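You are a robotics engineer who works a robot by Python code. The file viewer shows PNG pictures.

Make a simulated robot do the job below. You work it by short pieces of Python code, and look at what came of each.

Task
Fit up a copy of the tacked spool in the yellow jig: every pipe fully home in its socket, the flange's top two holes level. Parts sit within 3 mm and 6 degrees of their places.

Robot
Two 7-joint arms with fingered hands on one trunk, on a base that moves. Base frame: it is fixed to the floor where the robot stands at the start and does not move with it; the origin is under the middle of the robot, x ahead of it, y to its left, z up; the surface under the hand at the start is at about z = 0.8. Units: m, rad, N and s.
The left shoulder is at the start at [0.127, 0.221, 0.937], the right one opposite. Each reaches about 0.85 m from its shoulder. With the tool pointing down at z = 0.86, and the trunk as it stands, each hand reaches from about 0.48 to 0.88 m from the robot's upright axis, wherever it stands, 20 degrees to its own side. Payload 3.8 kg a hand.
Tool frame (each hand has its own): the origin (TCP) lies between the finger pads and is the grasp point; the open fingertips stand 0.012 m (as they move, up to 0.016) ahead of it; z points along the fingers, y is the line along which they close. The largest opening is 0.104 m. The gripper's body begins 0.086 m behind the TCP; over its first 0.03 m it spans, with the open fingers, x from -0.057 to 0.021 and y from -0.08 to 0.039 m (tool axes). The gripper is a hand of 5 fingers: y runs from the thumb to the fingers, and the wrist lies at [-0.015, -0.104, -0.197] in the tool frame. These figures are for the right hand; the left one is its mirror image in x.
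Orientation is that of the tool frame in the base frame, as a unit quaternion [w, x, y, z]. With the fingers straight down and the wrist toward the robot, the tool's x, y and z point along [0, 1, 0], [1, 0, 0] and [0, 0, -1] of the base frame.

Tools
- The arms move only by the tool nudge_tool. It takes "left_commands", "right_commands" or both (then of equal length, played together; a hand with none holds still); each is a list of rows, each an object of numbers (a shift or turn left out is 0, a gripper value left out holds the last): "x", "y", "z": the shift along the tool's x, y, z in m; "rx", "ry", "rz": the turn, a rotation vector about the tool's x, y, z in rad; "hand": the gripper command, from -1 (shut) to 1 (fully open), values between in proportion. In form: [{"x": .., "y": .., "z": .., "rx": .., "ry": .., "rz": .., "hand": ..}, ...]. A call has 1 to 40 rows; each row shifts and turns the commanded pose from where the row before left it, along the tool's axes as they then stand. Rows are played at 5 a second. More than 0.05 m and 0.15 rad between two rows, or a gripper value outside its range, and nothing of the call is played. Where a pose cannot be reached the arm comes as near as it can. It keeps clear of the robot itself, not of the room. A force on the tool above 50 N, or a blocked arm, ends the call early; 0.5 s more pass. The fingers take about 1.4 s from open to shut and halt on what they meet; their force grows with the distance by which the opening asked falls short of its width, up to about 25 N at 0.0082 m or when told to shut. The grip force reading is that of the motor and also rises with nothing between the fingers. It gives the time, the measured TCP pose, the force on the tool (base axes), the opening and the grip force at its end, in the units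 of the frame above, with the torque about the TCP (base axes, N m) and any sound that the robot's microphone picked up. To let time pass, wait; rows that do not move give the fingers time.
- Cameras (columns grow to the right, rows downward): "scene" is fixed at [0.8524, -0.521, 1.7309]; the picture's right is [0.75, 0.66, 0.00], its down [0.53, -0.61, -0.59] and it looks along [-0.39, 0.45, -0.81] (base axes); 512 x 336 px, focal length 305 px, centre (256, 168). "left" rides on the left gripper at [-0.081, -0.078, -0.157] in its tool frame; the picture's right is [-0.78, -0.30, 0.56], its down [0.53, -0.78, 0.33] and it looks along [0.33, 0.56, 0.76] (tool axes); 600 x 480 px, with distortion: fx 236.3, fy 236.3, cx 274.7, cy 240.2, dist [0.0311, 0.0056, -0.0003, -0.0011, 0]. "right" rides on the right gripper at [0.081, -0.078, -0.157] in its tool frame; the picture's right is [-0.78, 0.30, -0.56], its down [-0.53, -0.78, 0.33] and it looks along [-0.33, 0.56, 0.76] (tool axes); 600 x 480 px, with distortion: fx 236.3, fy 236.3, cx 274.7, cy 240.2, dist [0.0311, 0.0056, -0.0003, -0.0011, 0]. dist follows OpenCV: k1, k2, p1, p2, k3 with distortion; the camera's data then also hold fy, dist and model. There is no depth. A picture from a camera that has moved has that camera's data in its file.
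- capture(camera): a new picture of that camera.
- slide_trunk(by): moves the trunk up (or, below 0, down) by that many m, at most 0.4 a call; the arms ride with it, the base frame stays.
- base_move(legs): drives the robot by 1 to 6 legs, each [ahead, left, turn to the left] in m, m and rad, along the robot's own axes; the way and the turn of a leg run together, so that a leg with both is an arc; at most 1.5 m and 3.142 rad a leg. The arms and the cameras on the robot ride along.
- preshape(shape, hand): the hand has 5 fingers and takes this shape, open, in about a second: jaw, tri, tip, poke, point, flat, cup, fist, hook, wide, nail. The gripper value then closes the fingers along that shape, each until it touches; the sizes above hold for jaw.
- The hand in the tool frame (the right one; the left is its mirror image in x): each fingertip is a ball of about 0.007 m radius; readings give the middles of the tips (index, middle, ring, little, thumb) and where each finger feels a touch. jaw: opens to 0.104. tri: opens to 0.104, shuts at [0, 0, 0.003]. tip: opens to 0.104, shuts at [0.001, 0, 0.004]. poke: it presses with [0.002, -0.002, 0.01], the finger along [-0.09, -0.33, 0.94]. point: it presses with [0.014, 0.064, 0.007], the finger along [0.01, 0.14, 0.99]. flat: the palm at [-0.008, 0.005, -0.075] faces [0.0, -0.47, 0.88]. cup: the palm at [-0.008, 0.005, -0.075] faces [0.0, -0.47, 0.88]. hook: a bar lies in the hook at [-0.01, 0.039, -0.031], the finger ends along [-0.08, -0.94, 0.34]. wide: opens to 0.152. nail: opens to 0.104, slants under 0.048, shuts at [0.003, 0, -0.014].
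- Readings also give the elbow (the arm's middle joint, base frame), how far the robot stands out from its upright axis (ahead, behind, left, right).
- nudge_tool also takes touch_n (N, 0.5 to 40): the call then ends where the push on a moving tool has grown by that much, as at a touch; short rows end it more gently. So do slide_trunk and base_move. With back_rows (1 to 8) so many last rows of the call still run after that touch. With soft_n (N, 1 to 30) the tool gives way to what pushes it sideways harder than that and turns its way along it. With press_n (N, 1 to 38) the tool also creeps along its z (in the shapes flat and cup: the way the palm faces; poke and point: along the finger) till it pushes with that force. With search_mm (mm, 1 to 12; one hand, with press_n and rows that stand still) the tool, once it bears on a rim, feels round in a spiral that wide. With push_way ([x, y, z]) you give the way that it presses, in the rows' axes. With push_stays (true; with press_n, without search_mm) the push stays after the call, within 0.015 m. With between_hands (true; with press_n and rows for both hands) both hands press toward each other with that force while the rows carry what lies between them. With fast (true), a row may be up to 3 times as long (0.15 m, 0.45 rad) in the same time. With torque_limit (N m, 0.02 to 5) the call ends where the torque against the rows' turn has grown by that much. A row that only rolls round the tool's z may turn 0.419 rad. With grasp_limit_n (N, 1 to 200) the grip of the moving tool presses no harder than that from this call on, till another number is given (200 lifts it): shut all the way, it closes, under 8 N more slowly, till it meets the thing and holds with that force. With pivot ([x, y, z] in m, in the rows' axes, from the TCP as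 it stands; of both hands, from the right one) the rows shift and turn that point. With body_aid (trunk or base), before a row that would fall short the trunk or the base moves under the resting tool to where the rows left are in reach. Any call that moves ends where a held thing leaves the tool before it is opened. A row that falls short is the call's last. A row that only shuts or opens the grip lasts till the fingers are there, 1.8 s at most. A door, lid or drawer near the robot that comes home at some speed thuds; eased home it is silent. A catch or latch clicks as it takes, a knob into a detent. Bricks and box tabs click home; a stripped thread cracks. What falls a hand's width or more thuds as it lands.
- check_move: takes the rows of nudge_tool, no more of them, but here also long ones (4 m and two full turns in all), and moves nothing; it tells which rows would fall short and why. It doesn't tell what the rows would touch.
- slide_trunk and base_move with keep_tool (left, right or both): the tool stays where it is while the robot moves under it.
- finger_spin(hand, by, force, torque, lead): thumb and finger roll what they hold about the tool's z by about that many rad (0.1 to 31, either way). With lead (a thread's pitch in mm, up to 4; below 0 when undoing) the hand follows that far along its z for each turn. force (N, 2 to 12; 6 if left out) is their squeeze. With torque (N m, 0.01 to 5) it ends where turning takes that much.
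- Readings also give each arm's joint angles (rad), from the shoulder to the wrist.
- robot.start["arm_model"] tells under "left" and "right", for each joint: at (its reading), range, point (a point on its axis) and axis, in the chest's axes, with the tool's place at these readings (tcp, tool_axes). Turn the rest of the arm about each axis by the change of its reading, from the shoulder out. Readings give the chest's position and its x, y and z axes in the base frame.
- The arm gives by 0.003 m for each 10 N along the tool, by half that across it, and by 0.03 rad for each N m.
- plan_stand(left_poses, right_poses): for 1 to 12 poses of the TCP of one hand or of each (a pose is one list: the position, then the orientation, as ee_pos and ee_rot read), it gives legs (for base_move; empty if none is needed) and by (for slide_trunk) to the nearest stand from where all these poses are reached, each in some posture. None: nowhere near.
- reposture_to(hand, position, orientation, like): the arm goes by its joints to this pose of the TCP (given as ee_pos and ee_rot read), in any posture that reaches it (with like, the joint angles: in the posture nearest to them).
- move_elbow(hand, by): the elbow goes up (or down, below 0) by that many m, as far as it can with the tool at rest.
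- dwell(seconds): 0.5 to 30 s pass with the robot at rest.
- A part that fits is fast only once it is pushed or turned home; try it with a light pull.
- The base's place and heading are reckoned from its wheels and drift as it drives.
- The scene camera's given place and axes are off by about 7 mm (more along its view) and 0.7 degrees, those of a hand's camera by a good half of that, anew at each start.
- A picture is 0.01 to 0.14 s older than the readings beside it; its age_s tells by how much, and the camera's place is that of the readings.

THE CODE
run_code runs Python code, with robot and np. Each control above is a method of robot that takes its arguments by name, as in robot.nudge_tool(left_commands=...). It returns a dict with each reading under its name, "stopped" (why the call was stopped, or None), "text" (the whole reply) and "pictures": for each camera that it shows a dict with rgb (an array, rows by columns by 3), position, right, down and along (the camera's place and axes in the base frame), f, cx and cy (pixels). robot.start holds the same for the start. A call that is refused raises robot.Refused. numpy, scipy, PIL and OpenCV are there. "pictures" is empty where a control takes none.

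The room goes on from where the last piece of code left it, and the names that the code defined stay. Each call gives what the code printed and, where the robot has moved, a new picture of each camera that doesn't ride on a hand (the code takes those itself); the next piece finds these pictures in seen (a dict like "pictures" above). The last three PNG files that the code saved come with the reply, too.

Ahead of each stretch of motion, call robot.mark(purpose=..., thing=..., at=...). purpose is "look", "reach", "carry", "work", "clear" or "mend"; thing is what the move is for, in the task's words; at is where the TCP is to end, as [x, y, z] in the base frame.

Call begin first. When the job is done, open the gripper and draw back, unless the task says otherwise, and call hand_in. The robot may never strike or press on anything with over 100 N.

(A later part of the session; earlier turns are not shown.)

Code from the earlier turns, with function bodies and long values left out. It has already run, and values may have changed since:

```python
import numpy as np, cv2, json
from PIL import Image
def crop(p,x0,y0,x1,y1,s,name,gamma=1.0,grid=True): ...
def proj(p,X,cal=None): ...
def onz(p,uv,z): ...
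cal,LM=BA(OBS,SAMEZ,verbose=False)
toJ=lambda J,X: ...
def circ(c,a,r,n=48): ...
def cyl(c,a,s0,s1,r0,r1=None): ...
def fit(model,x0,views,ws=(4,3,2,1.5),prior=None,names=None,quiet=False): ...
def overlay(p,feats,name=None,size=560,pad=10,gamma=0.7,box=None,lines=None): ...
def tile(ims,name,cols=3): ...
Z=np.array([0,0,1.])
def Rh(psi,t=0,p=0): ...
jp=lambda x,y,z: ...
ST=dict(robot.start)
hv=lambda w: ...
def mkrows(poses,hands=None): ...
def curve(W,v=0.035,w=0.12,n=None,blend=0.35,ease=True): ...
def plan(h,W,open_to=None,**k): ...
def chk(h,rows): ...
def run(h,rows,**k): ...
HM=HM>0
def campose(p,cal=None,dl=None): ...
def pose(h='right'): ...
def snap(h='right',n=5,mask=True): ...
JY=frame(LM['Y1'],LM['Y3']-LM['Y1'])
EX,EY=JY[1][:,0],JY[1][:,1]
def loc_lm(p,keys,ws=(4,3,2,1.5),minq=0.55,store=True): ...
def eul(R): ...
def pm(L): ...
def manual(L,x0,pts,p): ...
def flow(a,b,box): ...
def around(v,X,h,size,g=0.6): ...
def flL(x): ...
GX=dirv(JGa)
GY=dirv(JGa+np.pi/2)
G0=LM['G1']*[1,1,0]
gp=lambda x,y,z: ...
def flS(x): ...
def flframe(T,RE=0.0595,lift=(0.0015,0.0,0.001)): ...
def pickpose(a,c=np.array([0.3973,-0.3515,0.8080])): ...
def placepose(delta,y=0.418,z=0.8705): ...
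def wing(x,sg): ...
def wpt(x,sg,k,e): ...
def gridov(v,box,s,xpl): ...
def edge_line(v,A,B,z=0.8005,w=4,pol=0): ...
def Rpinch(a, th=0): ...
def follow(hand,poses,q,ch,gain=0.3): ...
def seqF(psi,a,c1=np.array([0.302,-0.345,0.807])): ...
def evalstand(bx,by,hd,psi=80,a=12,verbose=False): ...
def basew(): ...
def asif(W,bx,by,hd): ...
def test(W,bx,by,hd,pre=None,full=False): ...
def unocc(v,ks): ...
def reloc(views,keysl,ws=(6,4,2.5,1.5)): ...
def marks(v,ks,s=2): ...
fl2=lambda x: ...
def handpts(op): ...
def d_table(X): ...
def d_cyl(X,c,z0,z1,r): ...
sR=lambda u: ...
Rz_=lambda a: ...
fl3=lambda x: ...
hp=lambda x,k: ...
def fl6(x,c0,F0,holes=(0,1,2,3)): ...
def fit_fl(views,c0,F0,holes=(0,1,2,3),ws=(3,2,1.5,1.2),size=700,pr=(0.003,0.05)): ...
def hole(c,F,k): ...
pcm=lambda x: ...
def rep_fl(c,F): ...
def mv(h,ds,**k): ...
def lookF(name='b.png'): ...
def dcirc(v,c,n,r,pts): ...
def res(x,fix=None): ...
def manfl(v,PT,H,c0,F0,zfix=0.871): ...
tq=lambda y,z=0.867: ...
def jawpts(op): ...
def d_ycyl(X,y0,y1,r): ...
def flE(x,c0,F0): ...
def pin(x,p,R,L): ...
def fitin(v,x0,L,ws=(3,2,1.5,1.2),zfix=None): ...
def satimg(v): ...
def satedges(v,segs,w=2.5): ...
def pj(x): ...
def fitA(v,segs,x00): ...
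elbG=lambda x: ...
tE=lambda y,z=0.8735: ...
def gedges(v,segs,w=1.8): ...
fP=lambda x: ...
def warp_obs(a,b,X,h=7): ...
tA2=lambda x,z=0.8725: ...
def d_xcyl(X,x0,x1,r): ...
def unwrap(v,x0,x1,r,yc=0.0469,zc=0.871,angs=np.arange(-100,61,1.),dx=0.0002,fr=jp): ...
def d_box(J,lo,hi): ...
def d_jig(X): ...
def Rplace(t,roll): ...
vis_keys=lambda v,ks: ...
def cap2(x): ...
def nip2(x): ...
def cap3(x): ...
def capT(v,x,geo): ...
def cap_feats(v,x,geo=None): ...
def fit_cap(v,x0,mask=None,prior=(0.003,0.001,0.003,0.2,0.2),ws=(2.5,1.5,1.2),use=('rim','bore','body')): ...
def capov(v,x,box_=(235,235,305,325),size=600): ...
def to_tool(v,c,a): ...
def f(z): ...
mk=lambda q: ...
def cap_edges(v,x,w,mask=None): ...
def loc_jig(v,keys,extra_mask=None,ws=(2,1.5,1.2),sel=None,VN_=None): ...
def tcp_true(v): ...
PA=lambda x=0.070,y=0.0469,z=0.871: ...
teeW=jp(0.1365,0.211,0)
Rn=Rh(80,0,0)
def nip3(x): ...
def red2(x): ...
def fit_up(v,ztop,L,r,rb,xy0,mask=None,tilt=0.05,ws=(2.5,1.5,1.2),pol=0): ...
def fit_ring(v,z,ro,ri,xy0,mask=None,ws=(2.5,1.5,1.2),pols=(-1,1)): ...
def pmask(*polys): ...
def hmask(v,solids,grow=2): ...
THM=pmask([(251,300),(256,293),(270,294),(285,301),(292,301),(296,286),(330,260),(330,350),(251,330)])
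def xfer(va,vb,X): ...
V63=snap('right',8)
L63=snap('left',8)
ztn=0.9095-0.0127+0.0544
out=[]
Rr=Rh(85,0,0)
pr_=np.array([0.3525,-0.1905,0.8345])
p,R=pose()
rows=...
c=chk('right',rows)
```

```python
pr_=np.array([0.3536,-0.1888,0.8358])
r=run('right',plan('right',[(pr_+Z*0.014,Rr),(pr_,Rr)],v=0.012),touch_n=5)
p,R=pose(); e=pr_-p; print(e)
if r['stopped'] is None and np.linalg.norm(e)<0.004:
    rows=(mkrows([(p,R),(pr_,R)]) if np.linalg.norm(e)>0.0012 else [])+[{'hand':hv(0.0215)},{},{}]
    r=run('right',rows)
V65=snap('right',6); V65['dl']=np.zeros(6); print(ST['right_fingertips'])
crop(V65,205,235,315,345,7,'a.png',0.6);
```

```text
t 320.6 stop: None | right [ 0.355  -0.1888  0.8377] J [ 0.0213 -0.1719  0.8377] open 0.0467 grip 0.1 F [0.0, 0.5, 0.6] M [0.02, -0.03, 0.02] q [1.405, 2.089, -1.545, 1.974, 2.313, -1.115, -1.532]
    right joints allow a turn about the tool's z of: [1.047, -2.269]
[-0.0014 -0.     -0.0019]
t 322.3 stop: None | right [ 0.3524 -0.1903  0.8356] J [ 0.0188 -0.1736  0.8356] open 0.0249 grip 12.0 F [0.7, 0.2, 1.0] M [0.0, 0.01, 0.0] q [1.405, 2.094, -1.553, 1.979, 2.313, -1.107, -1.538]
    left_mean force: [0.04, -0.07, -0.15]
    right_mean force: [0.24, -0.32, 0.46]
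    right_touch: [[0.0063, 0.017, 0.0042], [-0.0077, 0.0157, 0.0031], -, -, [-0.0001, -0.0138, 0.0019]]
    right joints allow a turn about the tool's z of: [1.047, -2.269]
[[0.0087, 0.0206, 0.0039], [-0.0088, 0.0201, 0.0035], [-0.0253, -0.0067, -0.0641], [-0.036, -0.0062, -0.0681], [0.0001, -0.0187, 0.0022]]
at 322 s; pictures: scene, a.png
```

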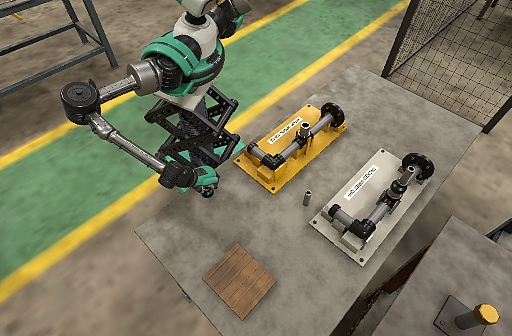

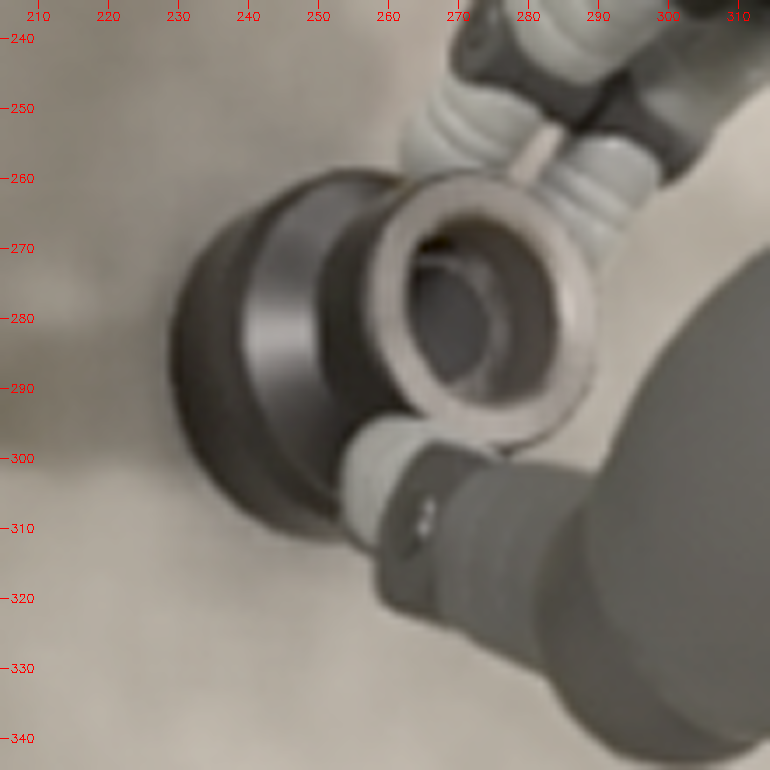

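```python
p,R=pose(); pr_g=p.copy(); nipW=jp(0.1358,0.2103,0)
robot.mark(purpose='carry',thing='reducer',at=list(map(float,nipW+Z*0.974)))
W=[(p+Z*0.07,Rr),(p+np.array([0.04,0.11,0.16]),Rh(83,0,0)),(nipW+Z*1.035-EY*0.03-EX*0.01,Rn),(nipW+Z*1.016,Rn)]
rows=plan('right',W,v=0.035)
c=chk('right',rows)
if 'every row' in c['text']:
    r=run('right',rows)
    V66=snap('right',6); V66['dl']=np.zeros(6); print(ST['right_fingertips'])
    tile([crop(V65,195,235,305,345,7,None,0.6),crop(V66,195,235,305,345,7,None,0.6)],'a.png')
```

```text
CHECK 17 every row is in reach
right fingertips at the last pose, as now bent (base frame): [[0.494, 0.206, 1.01], [0.512, 0.202, 1.011], [0.523, 0.173, 1.078], [0.534, 0.171, 1.083], [0.496, 0.165, 1.012]]
t 326.2 stop: None | right [0.4994 0.185  1.0137] J [0.1403 0.2107 1.0137] open 0.0262 grip 13.5 F [-0.2, -0.2, -2.0] M [0.0, -0.02, 0.03] q [1.585, 0.874, -1.018, 1.66, 1.679, -1.375, -0.286]
    right_touch: [[0.0057, 0.017, 0.0046], [-0.0073, 0.0152, 0.0028], -, -, [-0.0008, -0.0142, 0.0028]]
    right joints allow a turn about the tool's z of: [3.316, -1.396]
[[0.0087, 0.0206, 0.0039], [-0.0097, 0.0199, 0.0029], [-0.0248, -0.0048, -0.0662], [-0.0371, -0.0053, -0.0699], [-0.0004, -0.0191, 0.0039]]
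at 326 s; pictures: scene, a.png
```

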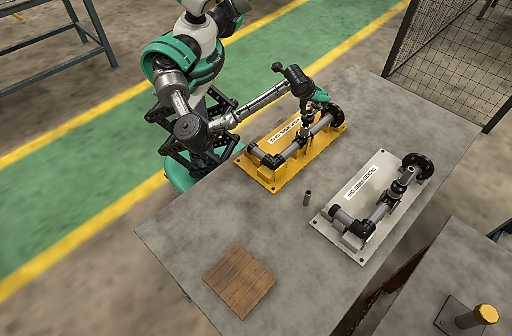

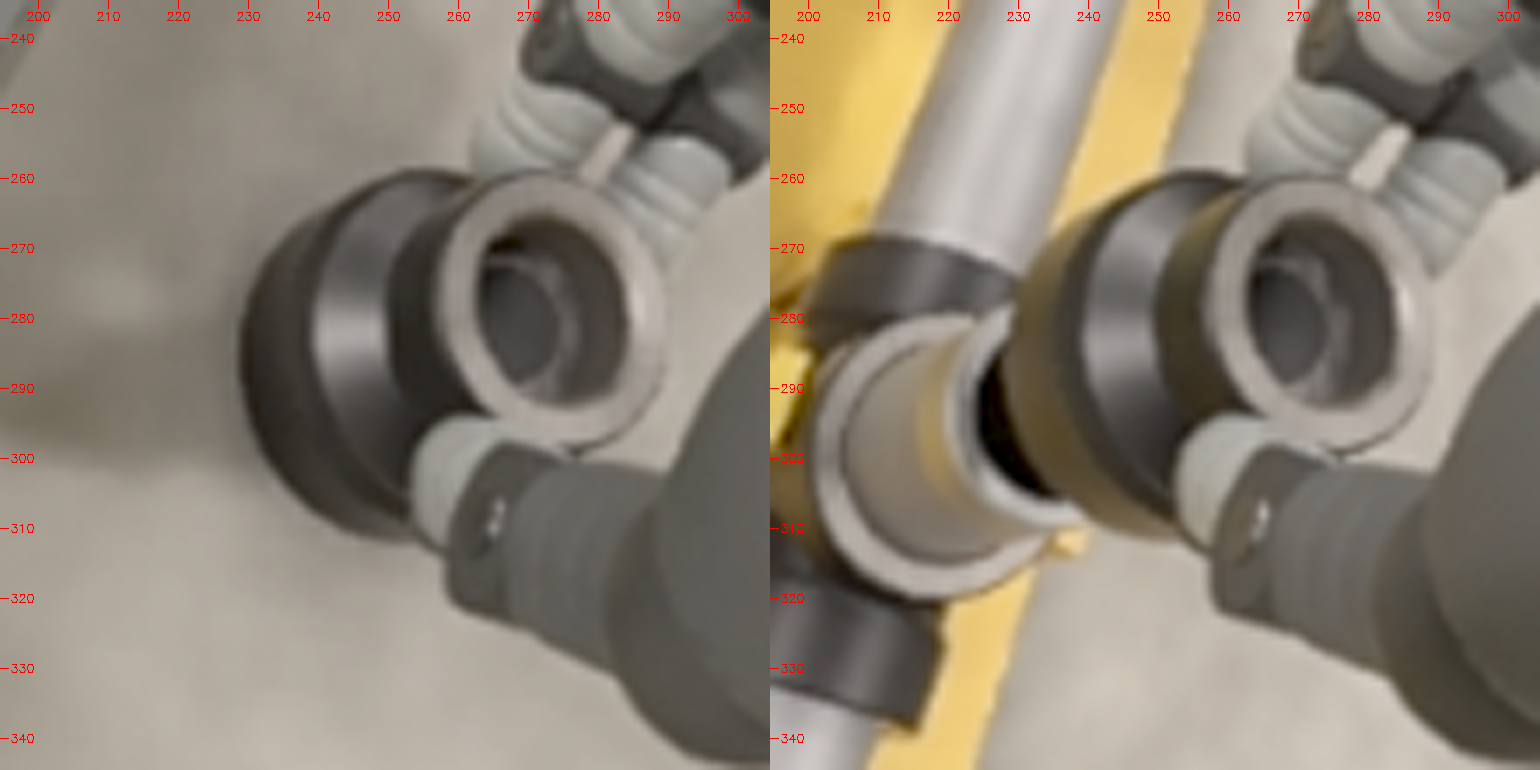

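```python
THM2=pmask([(251,300),(256,292),(268,293),(278,299),(292,300),(296,284),(330,260),(330,350),(251,330)])
V65['mask']=THM2|pmask([(260,240),(300,240),(300,275),(286,275),(280,263),(260,262)])
xr5=fit(red2,[0.3530,-0.1893,0.8378,0.8151,0.0227,0.0158,0.0111],[V65],ws=(2.5,1.5,1.2),prior=[0.003,0.003,0.0007,0.0007,0.0002,0.0002,0.0003])
rb=xfer(V65,V66,np.array([xr5[0],xr5[1],0.8005])); rt=xfer(V65,V66,xr5[:3]); print('red bottom',toJ(JY,rb),'top',toJ(JY,rt),'flow',flow(V65,V66,(240,265,286,292)))
ax=(rt-rb)/np.linalg.norm(rt-rb); RS=[cyl(rb,ax,0,0.0146,0.0227),cyl(rb,ax,0,0.0373,0.0158)]
M=hmask(V66,RS,1)
c66,mc=fit_ring(V66,ztn,0.0156,0.0128,jp(0.136,0.2103,0)[:2],M,ws=(2,1.5,1.2)); print('nipple top',toJ(JY,c66))
t66,mt=fit_ring(V66,0.9095,0.0219,0.0178,jp(0.136,0.2103,0)[:2],M|hmask(V66,[cyl(c66,Z,-0.04,0,0.0167)],1),ws=(2,1.5,1.2)); print('mouth',toJ(JY,t66))
tile([overlay(V65,red2(xr5),size=700,box=(195,235,305,345)),overlay(V66,[(RS,0)]+mc+mt,size=700,box=(195,235,305,345))],'a.png')
```

```text
[ 0.3521 -0.1887  0.8376  0.8151  0.0228  0.0157  0.0111] med res 0.1 255
red bottom [0.1379 0.2134 0.9782] top [0.1384 0.2135 1.0153] flow [-0.0657  0.2365]
[0.4929 0.1847 0.0157 0.0116] med res 0.21 79
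nipple top [0.1339 0.21   0.9512]
[0.4944 0.185  0.0218 0.0179] med res 0.21 83
mouth [0.1354 0.2103 0.9095]
at 326 s; pictures: a.png
```

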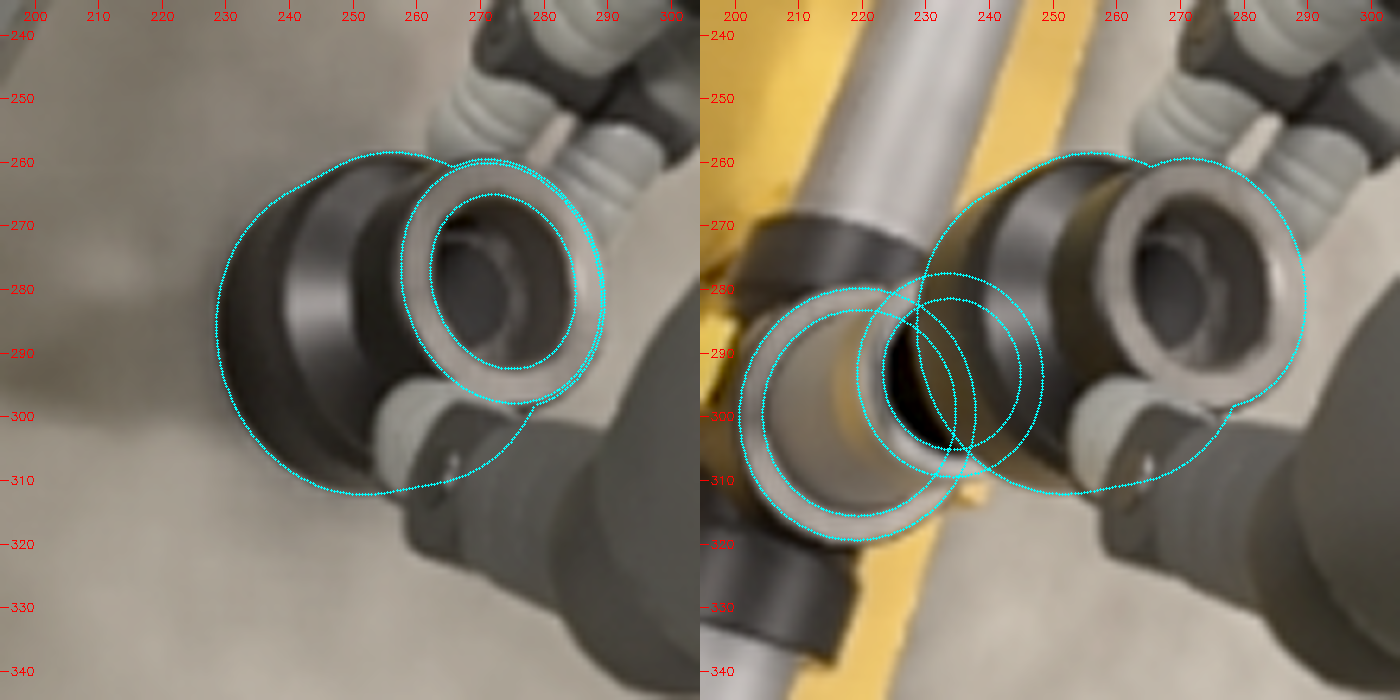

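```python
r=mv('right',[(-1,-1,-4),(-2.2,-2.4,-11),(-2.7,-2.9,-18),(-2.7,-2.9,-22),(-2.7,-2.9,-24)])
V67=snap('right',6); V67['dl']=np.zeros(6)
rb=xfer(V65,V67,np.array([xr5[0],xr5[1],0.8005])); rt=xfer(V65,V67,xr5[:3]); print('red bottom',toJ(JY,rb),'top',toJ(JY,rt),'flow',flow(V65,V67,(240,265,286,292)))
ax=(rt-rb)/np.linalg.norm(rt-rb); RS=[cyl(rb,ax,0,0.0146,0.0227),cyl(rb,ax,0,0.0373,0.0158)]
M=hmask(V67,RS,1)
t67,mt=fit_ring(V67,0.9095,0.0219,0.0178,jp(0.136,0.2103,0)[:2],M|hmask(V67,[cyl(nipW+Z*ztn,Z,-0.04,0,0.0167)],0),ws=(2,1.5,1.2)); print('mouth',toJ(JY,t67))
# track the tee's rim from the earlier picture as a second estimate
tile([overlay(V67,[(RS,0)]+mt,size=700,box=(195,235,305,345)),crop(V67,195,235,305,345,700/110,None,0.6)],'a.png')
```

```text
t 327.4 stop: None | right [0.4964 0.1821 0.9903] J [0.1376 0.2076 0.9903] open 0.0267 grip 15.5 F [0.8, 0.3, -1.9] M [-0.01, 0.0, 0.0] q [1.531, 0.906, -1.021, 1.7, 1.663, -1.332, -0.295]
    right_touch: [[0.007, 0.0168, 0.005], [-0.0064, 0.0166, 0.0024], -, -, [0.0004, -0.0142, 0.0016]]
    right joints allow a turn about the tool's z of: [3.491, -1.745]
red bottom [0.1363 0.2095 0.9544] top [0.1367 0.2094 0.9915] flow [-0.0195  0.2803]
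[0.4952 0.1847 0.0219 0.0179] med res 0.19 129
mouth [0.1362 0.2102 0.9095]
at 327 s; pictures: scene, a.png
```

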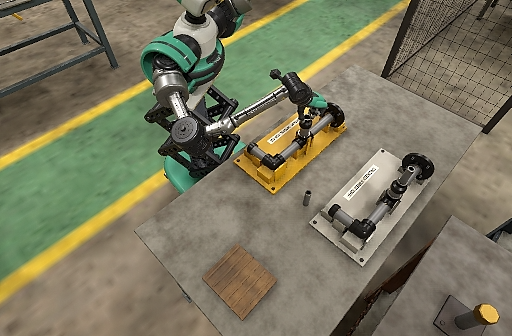

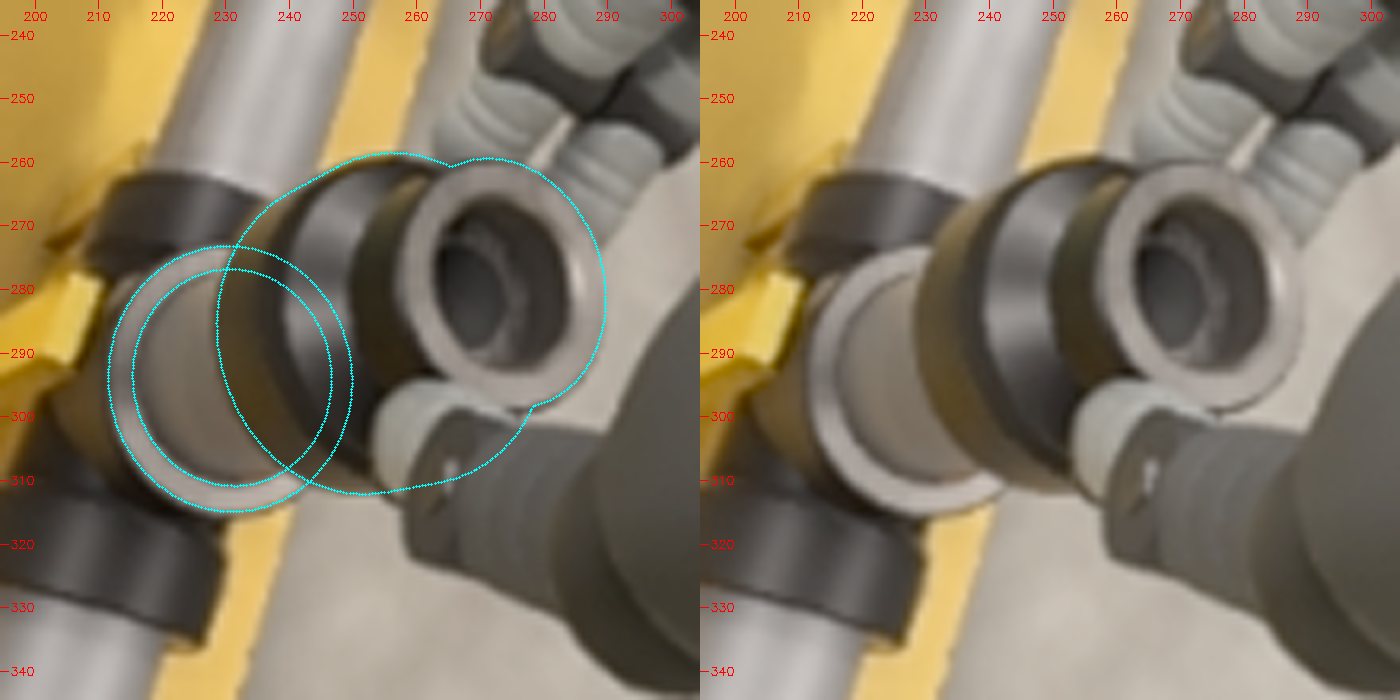

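```python
r=mv('right',[(0,0.8,-1.5),(0,0.9,-4),(0,0.9,-7),(0,0.9,-10),(0,0.9,-13),(0,0.9,-16),(0,0.9,-18.5),(0,0.9,-18.5),(0,0.9,-18.5)],touch_n=5)
V68=snap('right',6); V68['dl']=np.zeros(6); L68=snap('left',6)
print(flow(V65,V68,(240,265,286,292)))
tile([crop(V68,195,235,305,345,7,None,0.6),crop(L68,470,190,580,300,7,None,0.7)],'a.png')
```

```text
t 329.4 stop: None | right [0.4936 0.1828 0.9726] J [0.1347 0.2081 0.9726] open 0.0268 grip 15.6 F [0.8, -1.1, 3.0] M [-0.02, 0.0, -0.01] q [1.494, 0.915, -1.028, 1.717, 1.644, -1.297, -0.298]
    left_mean force: [-0.12, 0.18, -0.34]
    right_mean force: [0.81, -0.59, 2.23]
    right_touch: [[0.0061, 0.0163, 0.0039], [-0.0064, 0.0157, 0.0028], -, -, [0.0001, -0.015, 0.0021]]
    right joints allow a turn about the tool's z of: [3.491, -2.269]
[0.1818 0.2289]
at 329 s; pictures: scene, a.png
```

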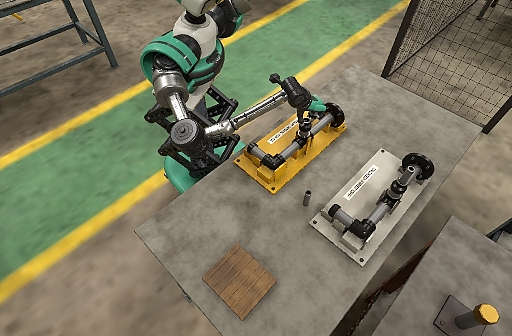

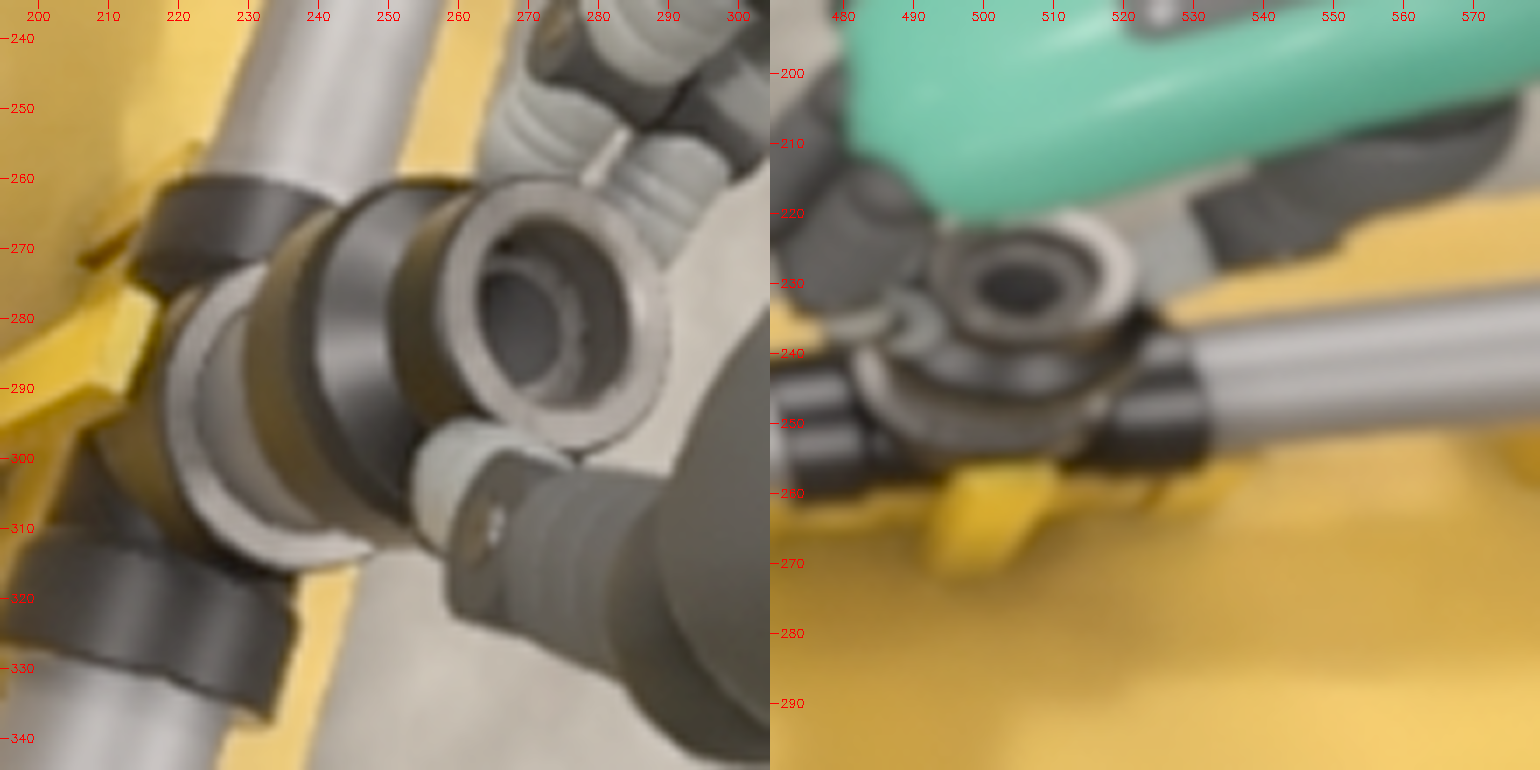

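```python
def meas_stack(v,zr,guess=None,mask=None,show_=True,box_=None):
    g=jp(0.1358,0.2103,0)[:2] if guess is None else guess
    c,mc=fit_ring(v,zr,0.0153,0.0111,g,mask,ws=(2.5,1.5,1.2))
    M=hmask(v,[cyl(c,Z,-0.0373,-0.0227,0.0227),cyl(c,Z,-0.0373,0,0.0158),cyl(nipW+Z*ztn,Z,-0.04,0,0.0167)],1)
    t,mt=fit_ring(v,0.9095,0.0219,0.0178,jp(0.136,0.2103,0)[:2],M,ws=(2,1.5,1.2))
    print(v['cam'],'red top',toJ(JY,c),'mouth',toJ(JY,t)); return overlay(v,mc+mt,size=700,box=box_,pad=16)
zr=ztn-0.0127+0.0372
im=meas_stack(V68,zr,mask=V65['mask'])
print('xfer',toJ(JY,xfer(V65,V68,xr5[:3])))
Image.fromarray(im).save('a.png')
```

```text
[0.4936 0.186  0.015  0.011 ] med res 0.19 141
[0.4946 0.186  0.0219 0.018 ] med res 0.11 90
right red top [0.1345 0.2113 0.9757] mouth [0.1355 0.2114 0.9095]
xfer [0.1347 0.2122 0.9747]
at 329 s; pictures: a.png
```

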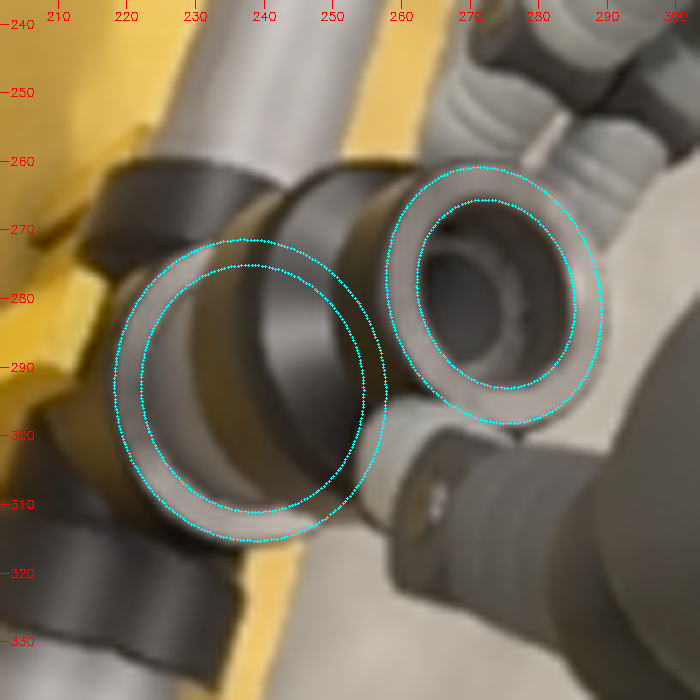

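```python
p,R=pose(); p1=p+EX*0.0015+Z*0.0008
robot.mark(purpose='clear',thing='reducer',at=list(map(float,p1+Z*0.05)))
rows=mkrows([(p,R),(p1,R),(p1,R)])+[{'hand':hv(0.044)}]+mkrows(curve([(p1,R),(p1+Z*0.05,Rn)],v=0.02))
r=run('right',rows)
V69=snap('right',8); V69['dl']=np.zeros(6); L69=snap('left',8)
loc_lm(L69,['Y3','G3'],store=False); loc_lm(V69,['Y3'],store=False)
tile([meas_stack(V69,zr),meas_stack(L69,zr)],'a.png')
```

```text
t 332.3 stop: None | right [0.4962 0.1849 1.0246] J [0.1371 0.2104 1.0246] open 0.0448 grip 0.0 F [0.7, -0.4, 0.7] M [0.0, -0.01, -0.03] q [1.606, 0.876, -1.014, 1.662, 1.682, -1.395, -0.278]
    right joints allow a turn about the tool's z of: [3.316, -1.396]
loc [-0.0002 -0.0001  0.0001  0.0005 -0.0011 -0.0003] [('Y3', [-0.0, -0.2]), ('G3', [-0.2, 0.1])]
loc [ 0.0002  0.0005  0.0002 -0.0017  0.0008 -0.0003] [('Y3', [0.1, 0.3])]
[0.4939 0.1852 0.0153 0.0114] med res 0.1 173
[0.4947 0.185  0.0218 0.0179] med res 0.11 66
right red top [0.1349 0.2105 0.9757] mouth [0.1356 0.2104 0.9095]
[0.4941 0.1853 0.0159 0.0109] med res 0.19 139
[0.4948 0.1861 0.0217 0.0178] med res 0.11 41
left red top [0.1351 0.2107 0.9757] mouth [0.1357 0.2115 0.9095]
at 332 s; pictures: scene, a.png
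```

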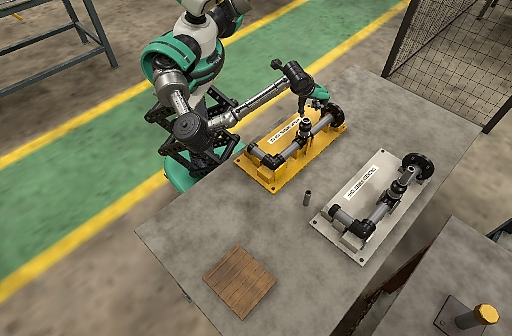

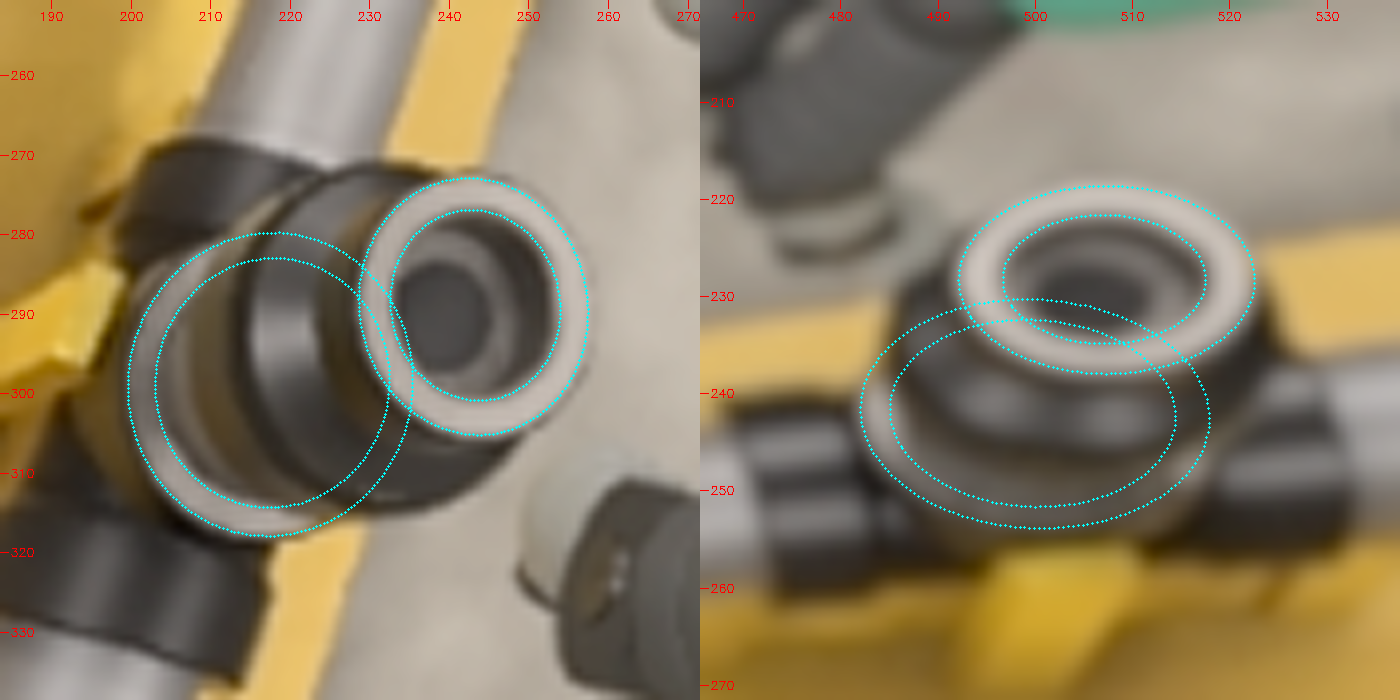

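```python
print(gp(0.019,0.0469,0.87),gp(0.1361,0.0469,0.87),gp(0.1361,0.211,0.87),gp(-0.004,0.035,0.8473))
pt_=np.array([0.6478,0.0052,0.866])
S_=handpts(0.036)
def d_samp(X):
    J=np.stack([(X-G0)@GX,(X-G0)@GY,X[...,2]],-1)
    d1=np.linalg.norm(np.stack([np.maximum(np.hypot(J[:,1]-0.0469,J[:,2]-0.871)-0.0225,0),np.maximum(np.maximum(0.019-J[:,0],J[:,0]-0.16),0)],-1),axis=-1)
    return np.minimum(d1,d_box(J,[-0.004,0.035,0.8],[0.039,0.0587,0.8473]))
for psi in (50,60,70,80):
    X=pt_+S_[:,:3]@Rh(psi).T; print(psi,np.round((d_samp(X)-S_[:,3]).min(),3))
```

```text
[0.7372 0.0052 0.87  ] [ 0.8541 -0.0026  0.87  ] [0.865  0.1612 0.87  ] [ 0.7135 -0.0051  0.8473]
50 0.036
60 0.041
70 0.039
80 0.039
at 332 s; pictures: none, as the robot has not moved
```

```python
Rt_=Rh(70,0,0)
robot.mark(purpose='reach',thing='thin nipple',at=list(map(float,pt_)))
rows=plan('right',[(pt_+np.array([-0.03,0.035,0.125]),Rh(72,0,0)),(pt_+Z*0.034,Rt_)],open_to=0.036,v=0.035)
c=chk('right',rows)
if 'every row' in c['text']:
    r=run('right',rows)
    V70=snap('right',6); V70['dl']=np.zeros(6); print(ST['right_fingertips'])
    def thin3(x):
        c=np.array([x[0],x[1],0]); return [([cyl(c,Z,0.8005,x[2]-0.0005,x[4])],0),([circ(c+Z*x[2],Z,x[3])],1)]
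    xt_=fit(thin3,[0.6478,0.0052,0.875,0.0078,0.0106],[V70],ws=(3,2,1.5),prior=[0.003,0.003,0.002,0.001,0.0003])
    tile([overlay(V70,thin3(xt_),size=700,box=(195,235,305,345)),crop(V70,195,235,305,345,700/110,None,0.6)],'a.png')
```

```text
CHECK 11 every row is in reach
right fingertips at the last pose, as now bent (base frame): [[0.65, 0.033, 0.894], [0.666, 0.027, 0.895], [0.67, -0.013, 0.953], [0.681, -0.018, 0.96], [0.639, -0.025, 0.895]]
t 334.9 stop: None | right [0.6472 0.0048 0.8965] J [0.2999 0.0408 0.8965] open 0.0351 grip 0.1 F [1.0, 0.7, 0.5] M [-0.01, 0.03, -0.04] q [1.44, 0.963, -1.016, 1.073, 1.758, -1.292, -0.873]
    right joints allow a turn about the tool's z of: [2.967, -0.524]
[[0.0084, 0.0246, 0.0043], [-0.0078, 0.0257, 0.0043], [-0.025, -0.0072, -0.0547], [-0.0366, -0.0075, -0.063], [0.0002, -0.0256, 0.003]]
[0.6462 0.0052 0.875  0.0069 0.0103] med res 0.11 182
at 335 s; pictures: scene, a.png
```

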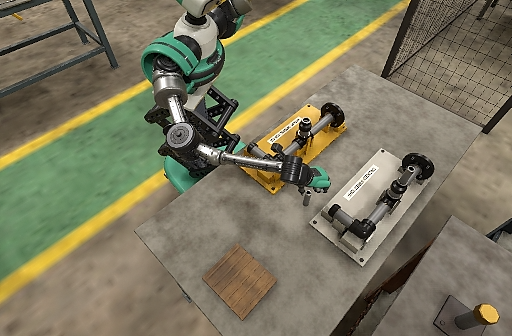

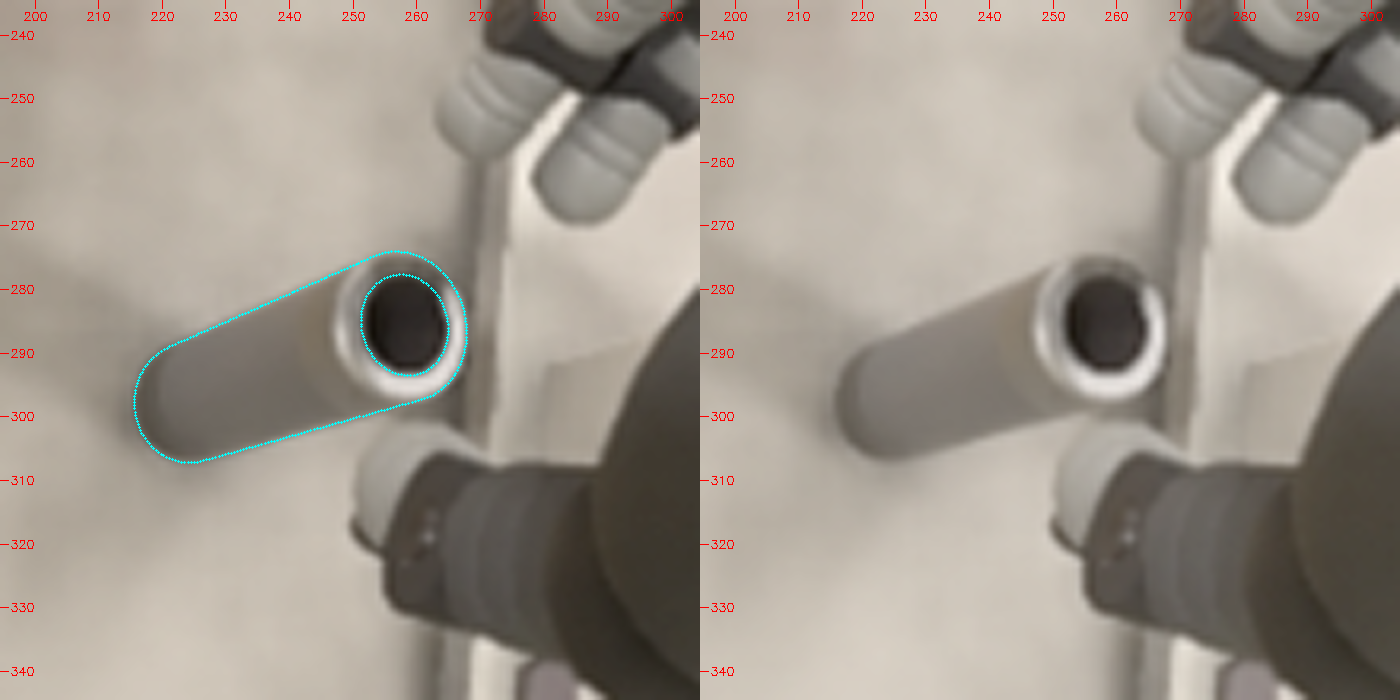

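```python
pt_=np.array([0.6462,0.0052,0.866])-Rt_[:,1]*0.001
r=run('right',plan('right',[(pt_+Z*0.016,Rt_),(pt_,Rt_)],v=0.012),touch_n=5)
V71=snap('right',6); V71['dl']=np.zeros(6); print(ST['right_fingertips'])
V71['mask']=pmask([(249,303),(256,298),(268,300),(285,305),(296,286),(330,260),(330,350),(249,330)])
xt_=fit(thin3,[0.6462,0.0052,0.875,0.0069,0.0103],[V71],ws=(3,2,1.5),prior=[0.003,0.003,0.001,0.0005,0.0002])
p,R=pose(); print('in tool',R.T@(xt_[:3]-p))
overlay(V71,thin3(xt_),'a.png',size=700,box=(205,235,315,345));
```

```text
t 336.6 stop: None | right [0.6487 0.004  0.8667] J [0.3015 0.0401 0.8667] open 0.0351 grip 0.0 F [-0.6, 0.6, -0.6] M [-0.01, -0.02, -0.01] q [1.384, 0.955, -1.011, 1.061, 1.759, -1.244, -0.906]
    right joints allow a turn about the tool's z of: [2.967, -0.524]
[[0.0084, 0.0246, 0.0043], [-0.0078, 0.0257, 0.0043], [-0.025, -0.0072, -0.0547], [-0.0366, -0.0075, -0.063], [0.0002, -0.0256, 0.003]]
[0.6474 0.0047 0.8747 0.007  0.0104] med res 0.1 199
in tool [ 0.0014  0.0002 -0.008 ]
at 337 s; pictures: scene, a.png
```

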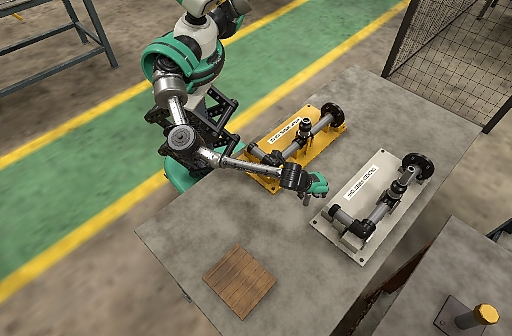

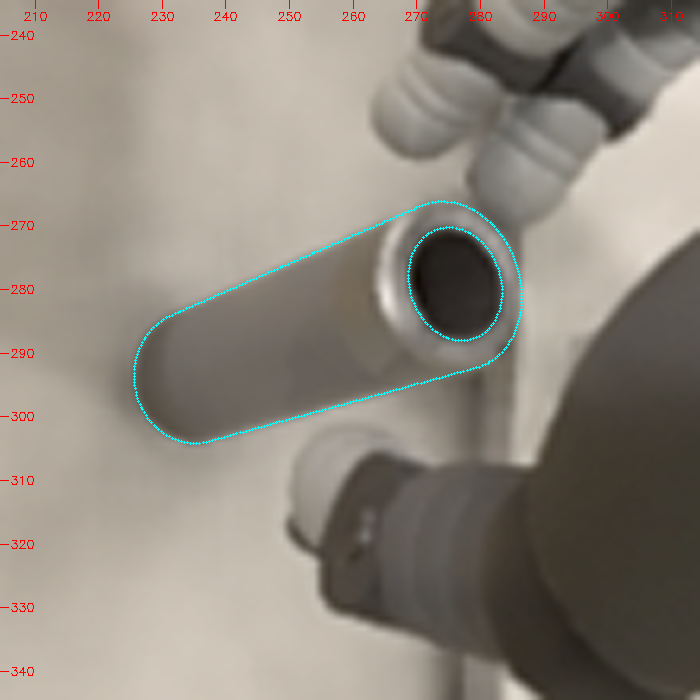

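```python
r=run('right',[{'x':0.0014,'y':-0.0006},{'hand':hv(0.0115)},{},{}])
V72=snap('right',6); V72['dl']=np.zeros(6); print(ST['right_fingertips'])
THM3=pmask([(252,294),(258,288),(270,290),(285,296),(294,296),(298,280),(330,260),(330,350),(252,330)])
V72['mask']=THM3
p,R=pose(); pt_g=p.copy()
c72,b72,m72=fit_up(V72,0.8747,0.0742,0.0104,0.007,[0.6474,0.0047],THM3,tilt=0.03); print('in tool',R.T@(c72-p),R.T@(b72-p))
tile([overlay(V72,m72,size=700,box=(205,235,315,345)),crop(V72,205,235,315,345,700/110,None,0.6)],'a.png')
```

```text
t 338.6 stop: None | right [0.6462 0.0031 0.8668] J [0.299  0.039  0.8668] open 0.0143 grip 10.8 F [-0.2, 0.5, -0.3] M [0.0, -0.03, -0.01] q [1.377, 0.963, -1.009, 1.073, 1.759, -1.241, -0.902]
    left_mean force: [-0.26, 0.18, -0.11]
    right_mean force: [0.06, -0.23, -0.08]
    right_touch: [[0.006, 0.0088, 0.0042], [-0.0059, 0.0104, 0.0029], -, -, [-0.0011, -0.0102, 0.0029]]
    right joints allow a turn about the tool's z of: [2.967, -0.524]
[[0.009, 0.0114, 0.0048], [-0.0102, 0.0147, 0.004], [-0.0253, -0.007, -0.0624], [-0.036, -0.0071, -0.068], [0.0001, -0.0144, 0.0014]]
[ 0.645   0.0051 -0.0389  0.0514  0.0073] med res 0.29 131
in tool [ 0.0018  0.0015 -0.0079] [-0.0021 -0.0013  0.0661]
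at 339 s; pictures: scene, a.png
```

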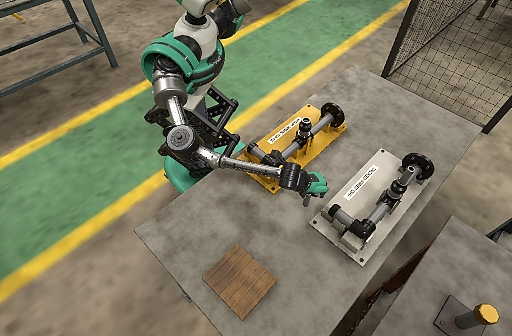

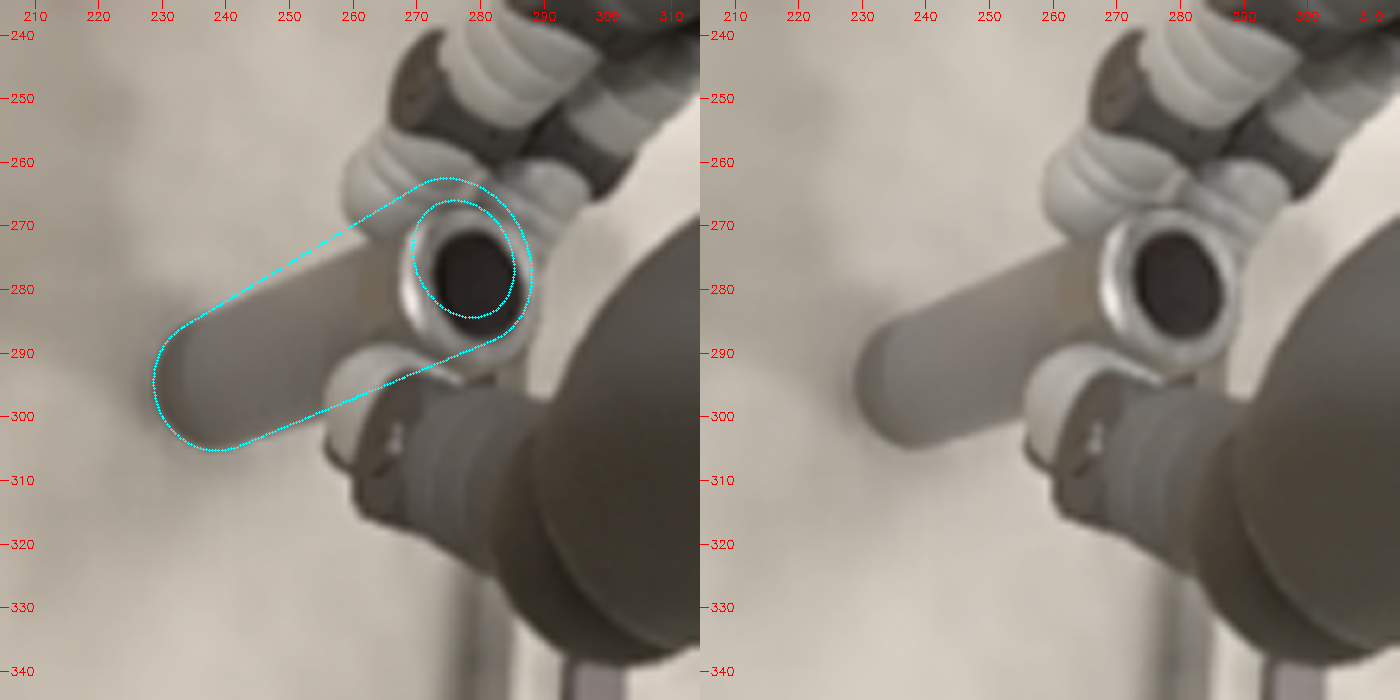

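```python
p,R=pose(); redW=jp(0.136,0.2105,0)
robot.mark(purpose='carry',thing='thin nipple',at=list(map(float,redW+Z*1.032)))
Rt2=Rh(75,0,0)
W=[(p+Z*0.08,Rt_),(np.array([0.575,0.09,1.075]),Rh(73,0,0)),(redW+Z*1.08+EX*0.012-EY*0.014,Rt2),(redW+Z*1.064,Rt2)]
rows=plan('right',W,v=0.03)
c=chk('right',rows)
if 'every row' in c['text']:
    r=run('right',rows)
    V73=snap('right',6); V73['dl']=np.zeros(6); print(ST['right_fingertips'])
    tile([crop(V72,195,235,305,345,7,None,0.6),crop(V73,195,235,305,345,7,None,0.6)],'a.png')
```

```text
CHECK 15 every row is in reach
right fingertips at the last pose, as now bent (base frame): [[0.491, 0.199, 1.061], [0.509, 0.196, 1.061], [0.519, 0.172, 1.127], [0.53, 0.169, 1.133], [0.493, 0.171, 1.063]]
t 342.1 stop: None | right [0.4953 0.1866 1.0645] J [0.1361 0.212  1.0645] open 0.0136 grip 8.6 F [0.4, -0.4, -1.2] M [-0.04, 0.02, 0.03] q [1.707, 0.85, -1.016, 1.641, 1.672, -1.445, -0.154]
    right_touch: [[0.0051, 0.0091, 0.0039], [-0.0067, 0.0098, 0.0045], -, -, [-0.0014, -0.0104, 0.0032]]
    right joints allow a turn about the tool's z of: [2.967, -1.396]
[[0.009, 0.0114, 0.0048], [-0.0102, 0.0147, 0.004], [-0.0256, -0.004, -0.0653], [-0.0371, -0.0055, -0.0704], [0.0001, -0.0144, 0.0014]]
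at 342 s; pictures: scene, a.png
```

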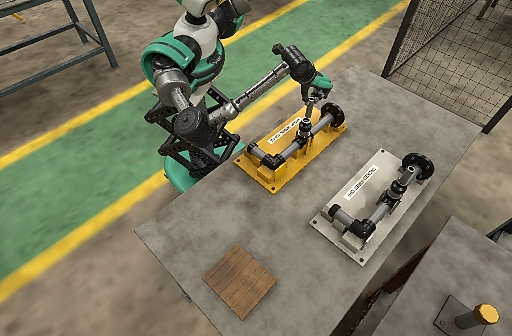

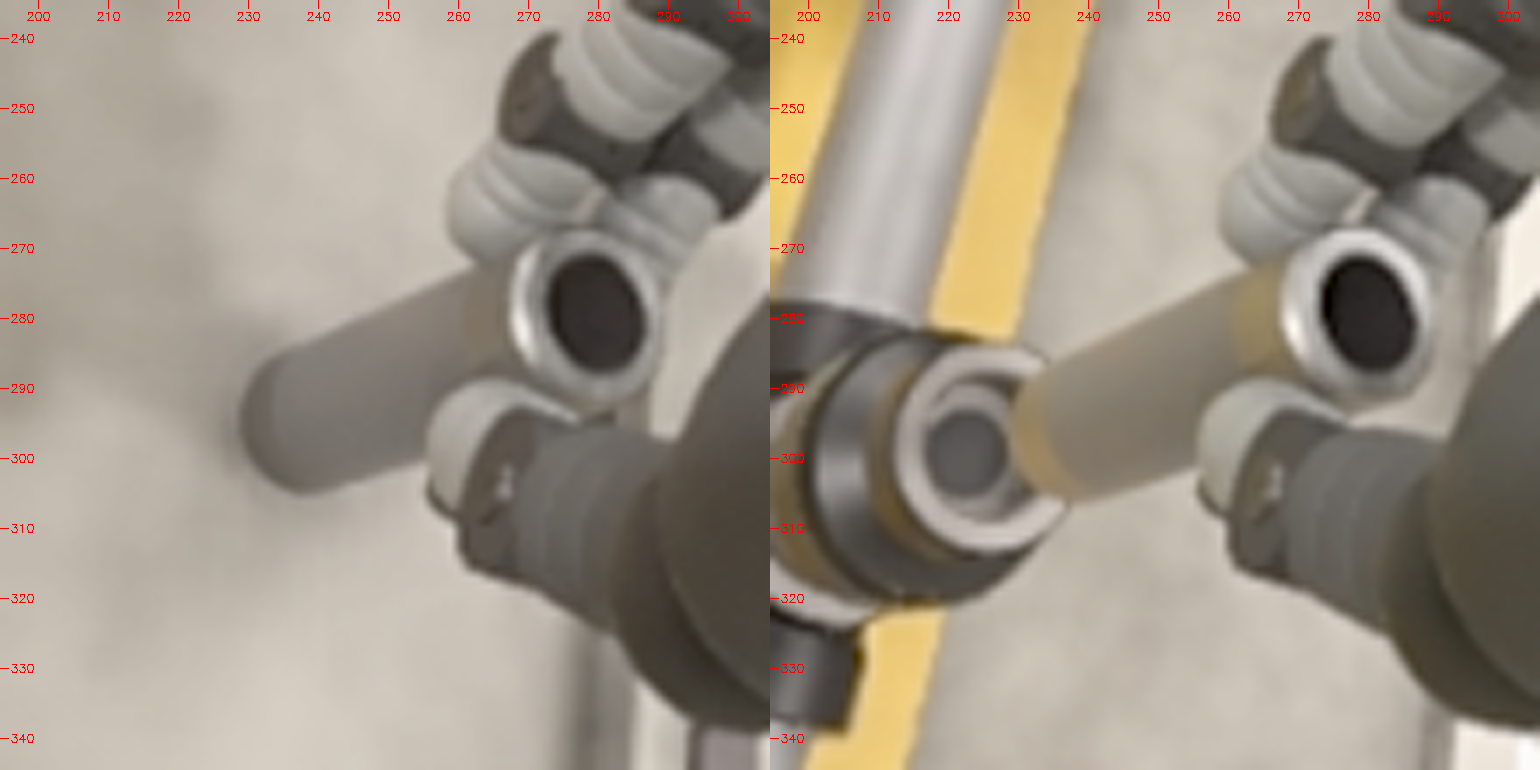

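```python
o,Rc=campose(V72); g=onz(V72,np.array([279.7,279.3]),0.8747)
c72,b72,m72=fit_up(V72,0.8747,0.0742,0.0104,0.007,g[:2],THM3,tilt=0.01,ws=(1.5,1.2,1.0)); print('tilt on table',(c72-b72)/0.0742)
c0=xfer(V72,V73,c72); b0=xfer(V72,V73,b72); print('pred',toJ(JY,c0),toJ(JY,b0))
c73,b73,m73=fit_up(V73,c0[2],0.0742,0.0104,0.007,c0[:2],THM3,tilt=0.03,ws=(1.8,1.2,1.0)); print('top',toJ(JY,c73),'bottom',toJ(JY,b73))
t73,mt=fit_ring(V73,zr,0.0153,0.0113,redW[:2],hmask(V73,m73[0][0],1),ws=(2.5,1.5,1.2)); print('mouth',toJ(JY,t73))
tile([overlay(V72,m72,size=700,box=(195,235,305,345)),overlay(V73,m73+mt,size=700,box=(195,235,305,345))],'a.png')
```

```text
[ 0.6472  0.002  -0.0086  0.0071  0.0069] med res 0.1 168
tilt on table [-0.0086  0.0071  0.9999]
pred [0.1378 0.2126 1.0734] [0.1384 0.2119 0.9992]
[ 0.4971  0.1872 -0.0083  0.0319  0.0068] med res 0.12 163
top [0.1379 0.2127 1.0734] bottom [0.1387 0.2104 0.9993]
[0.4947 0.1855 0.0153 0.0116] med res 0.1 107
mouth [0.1356 0.2109 0.9757]
at 342 s; pictures: a.png
```

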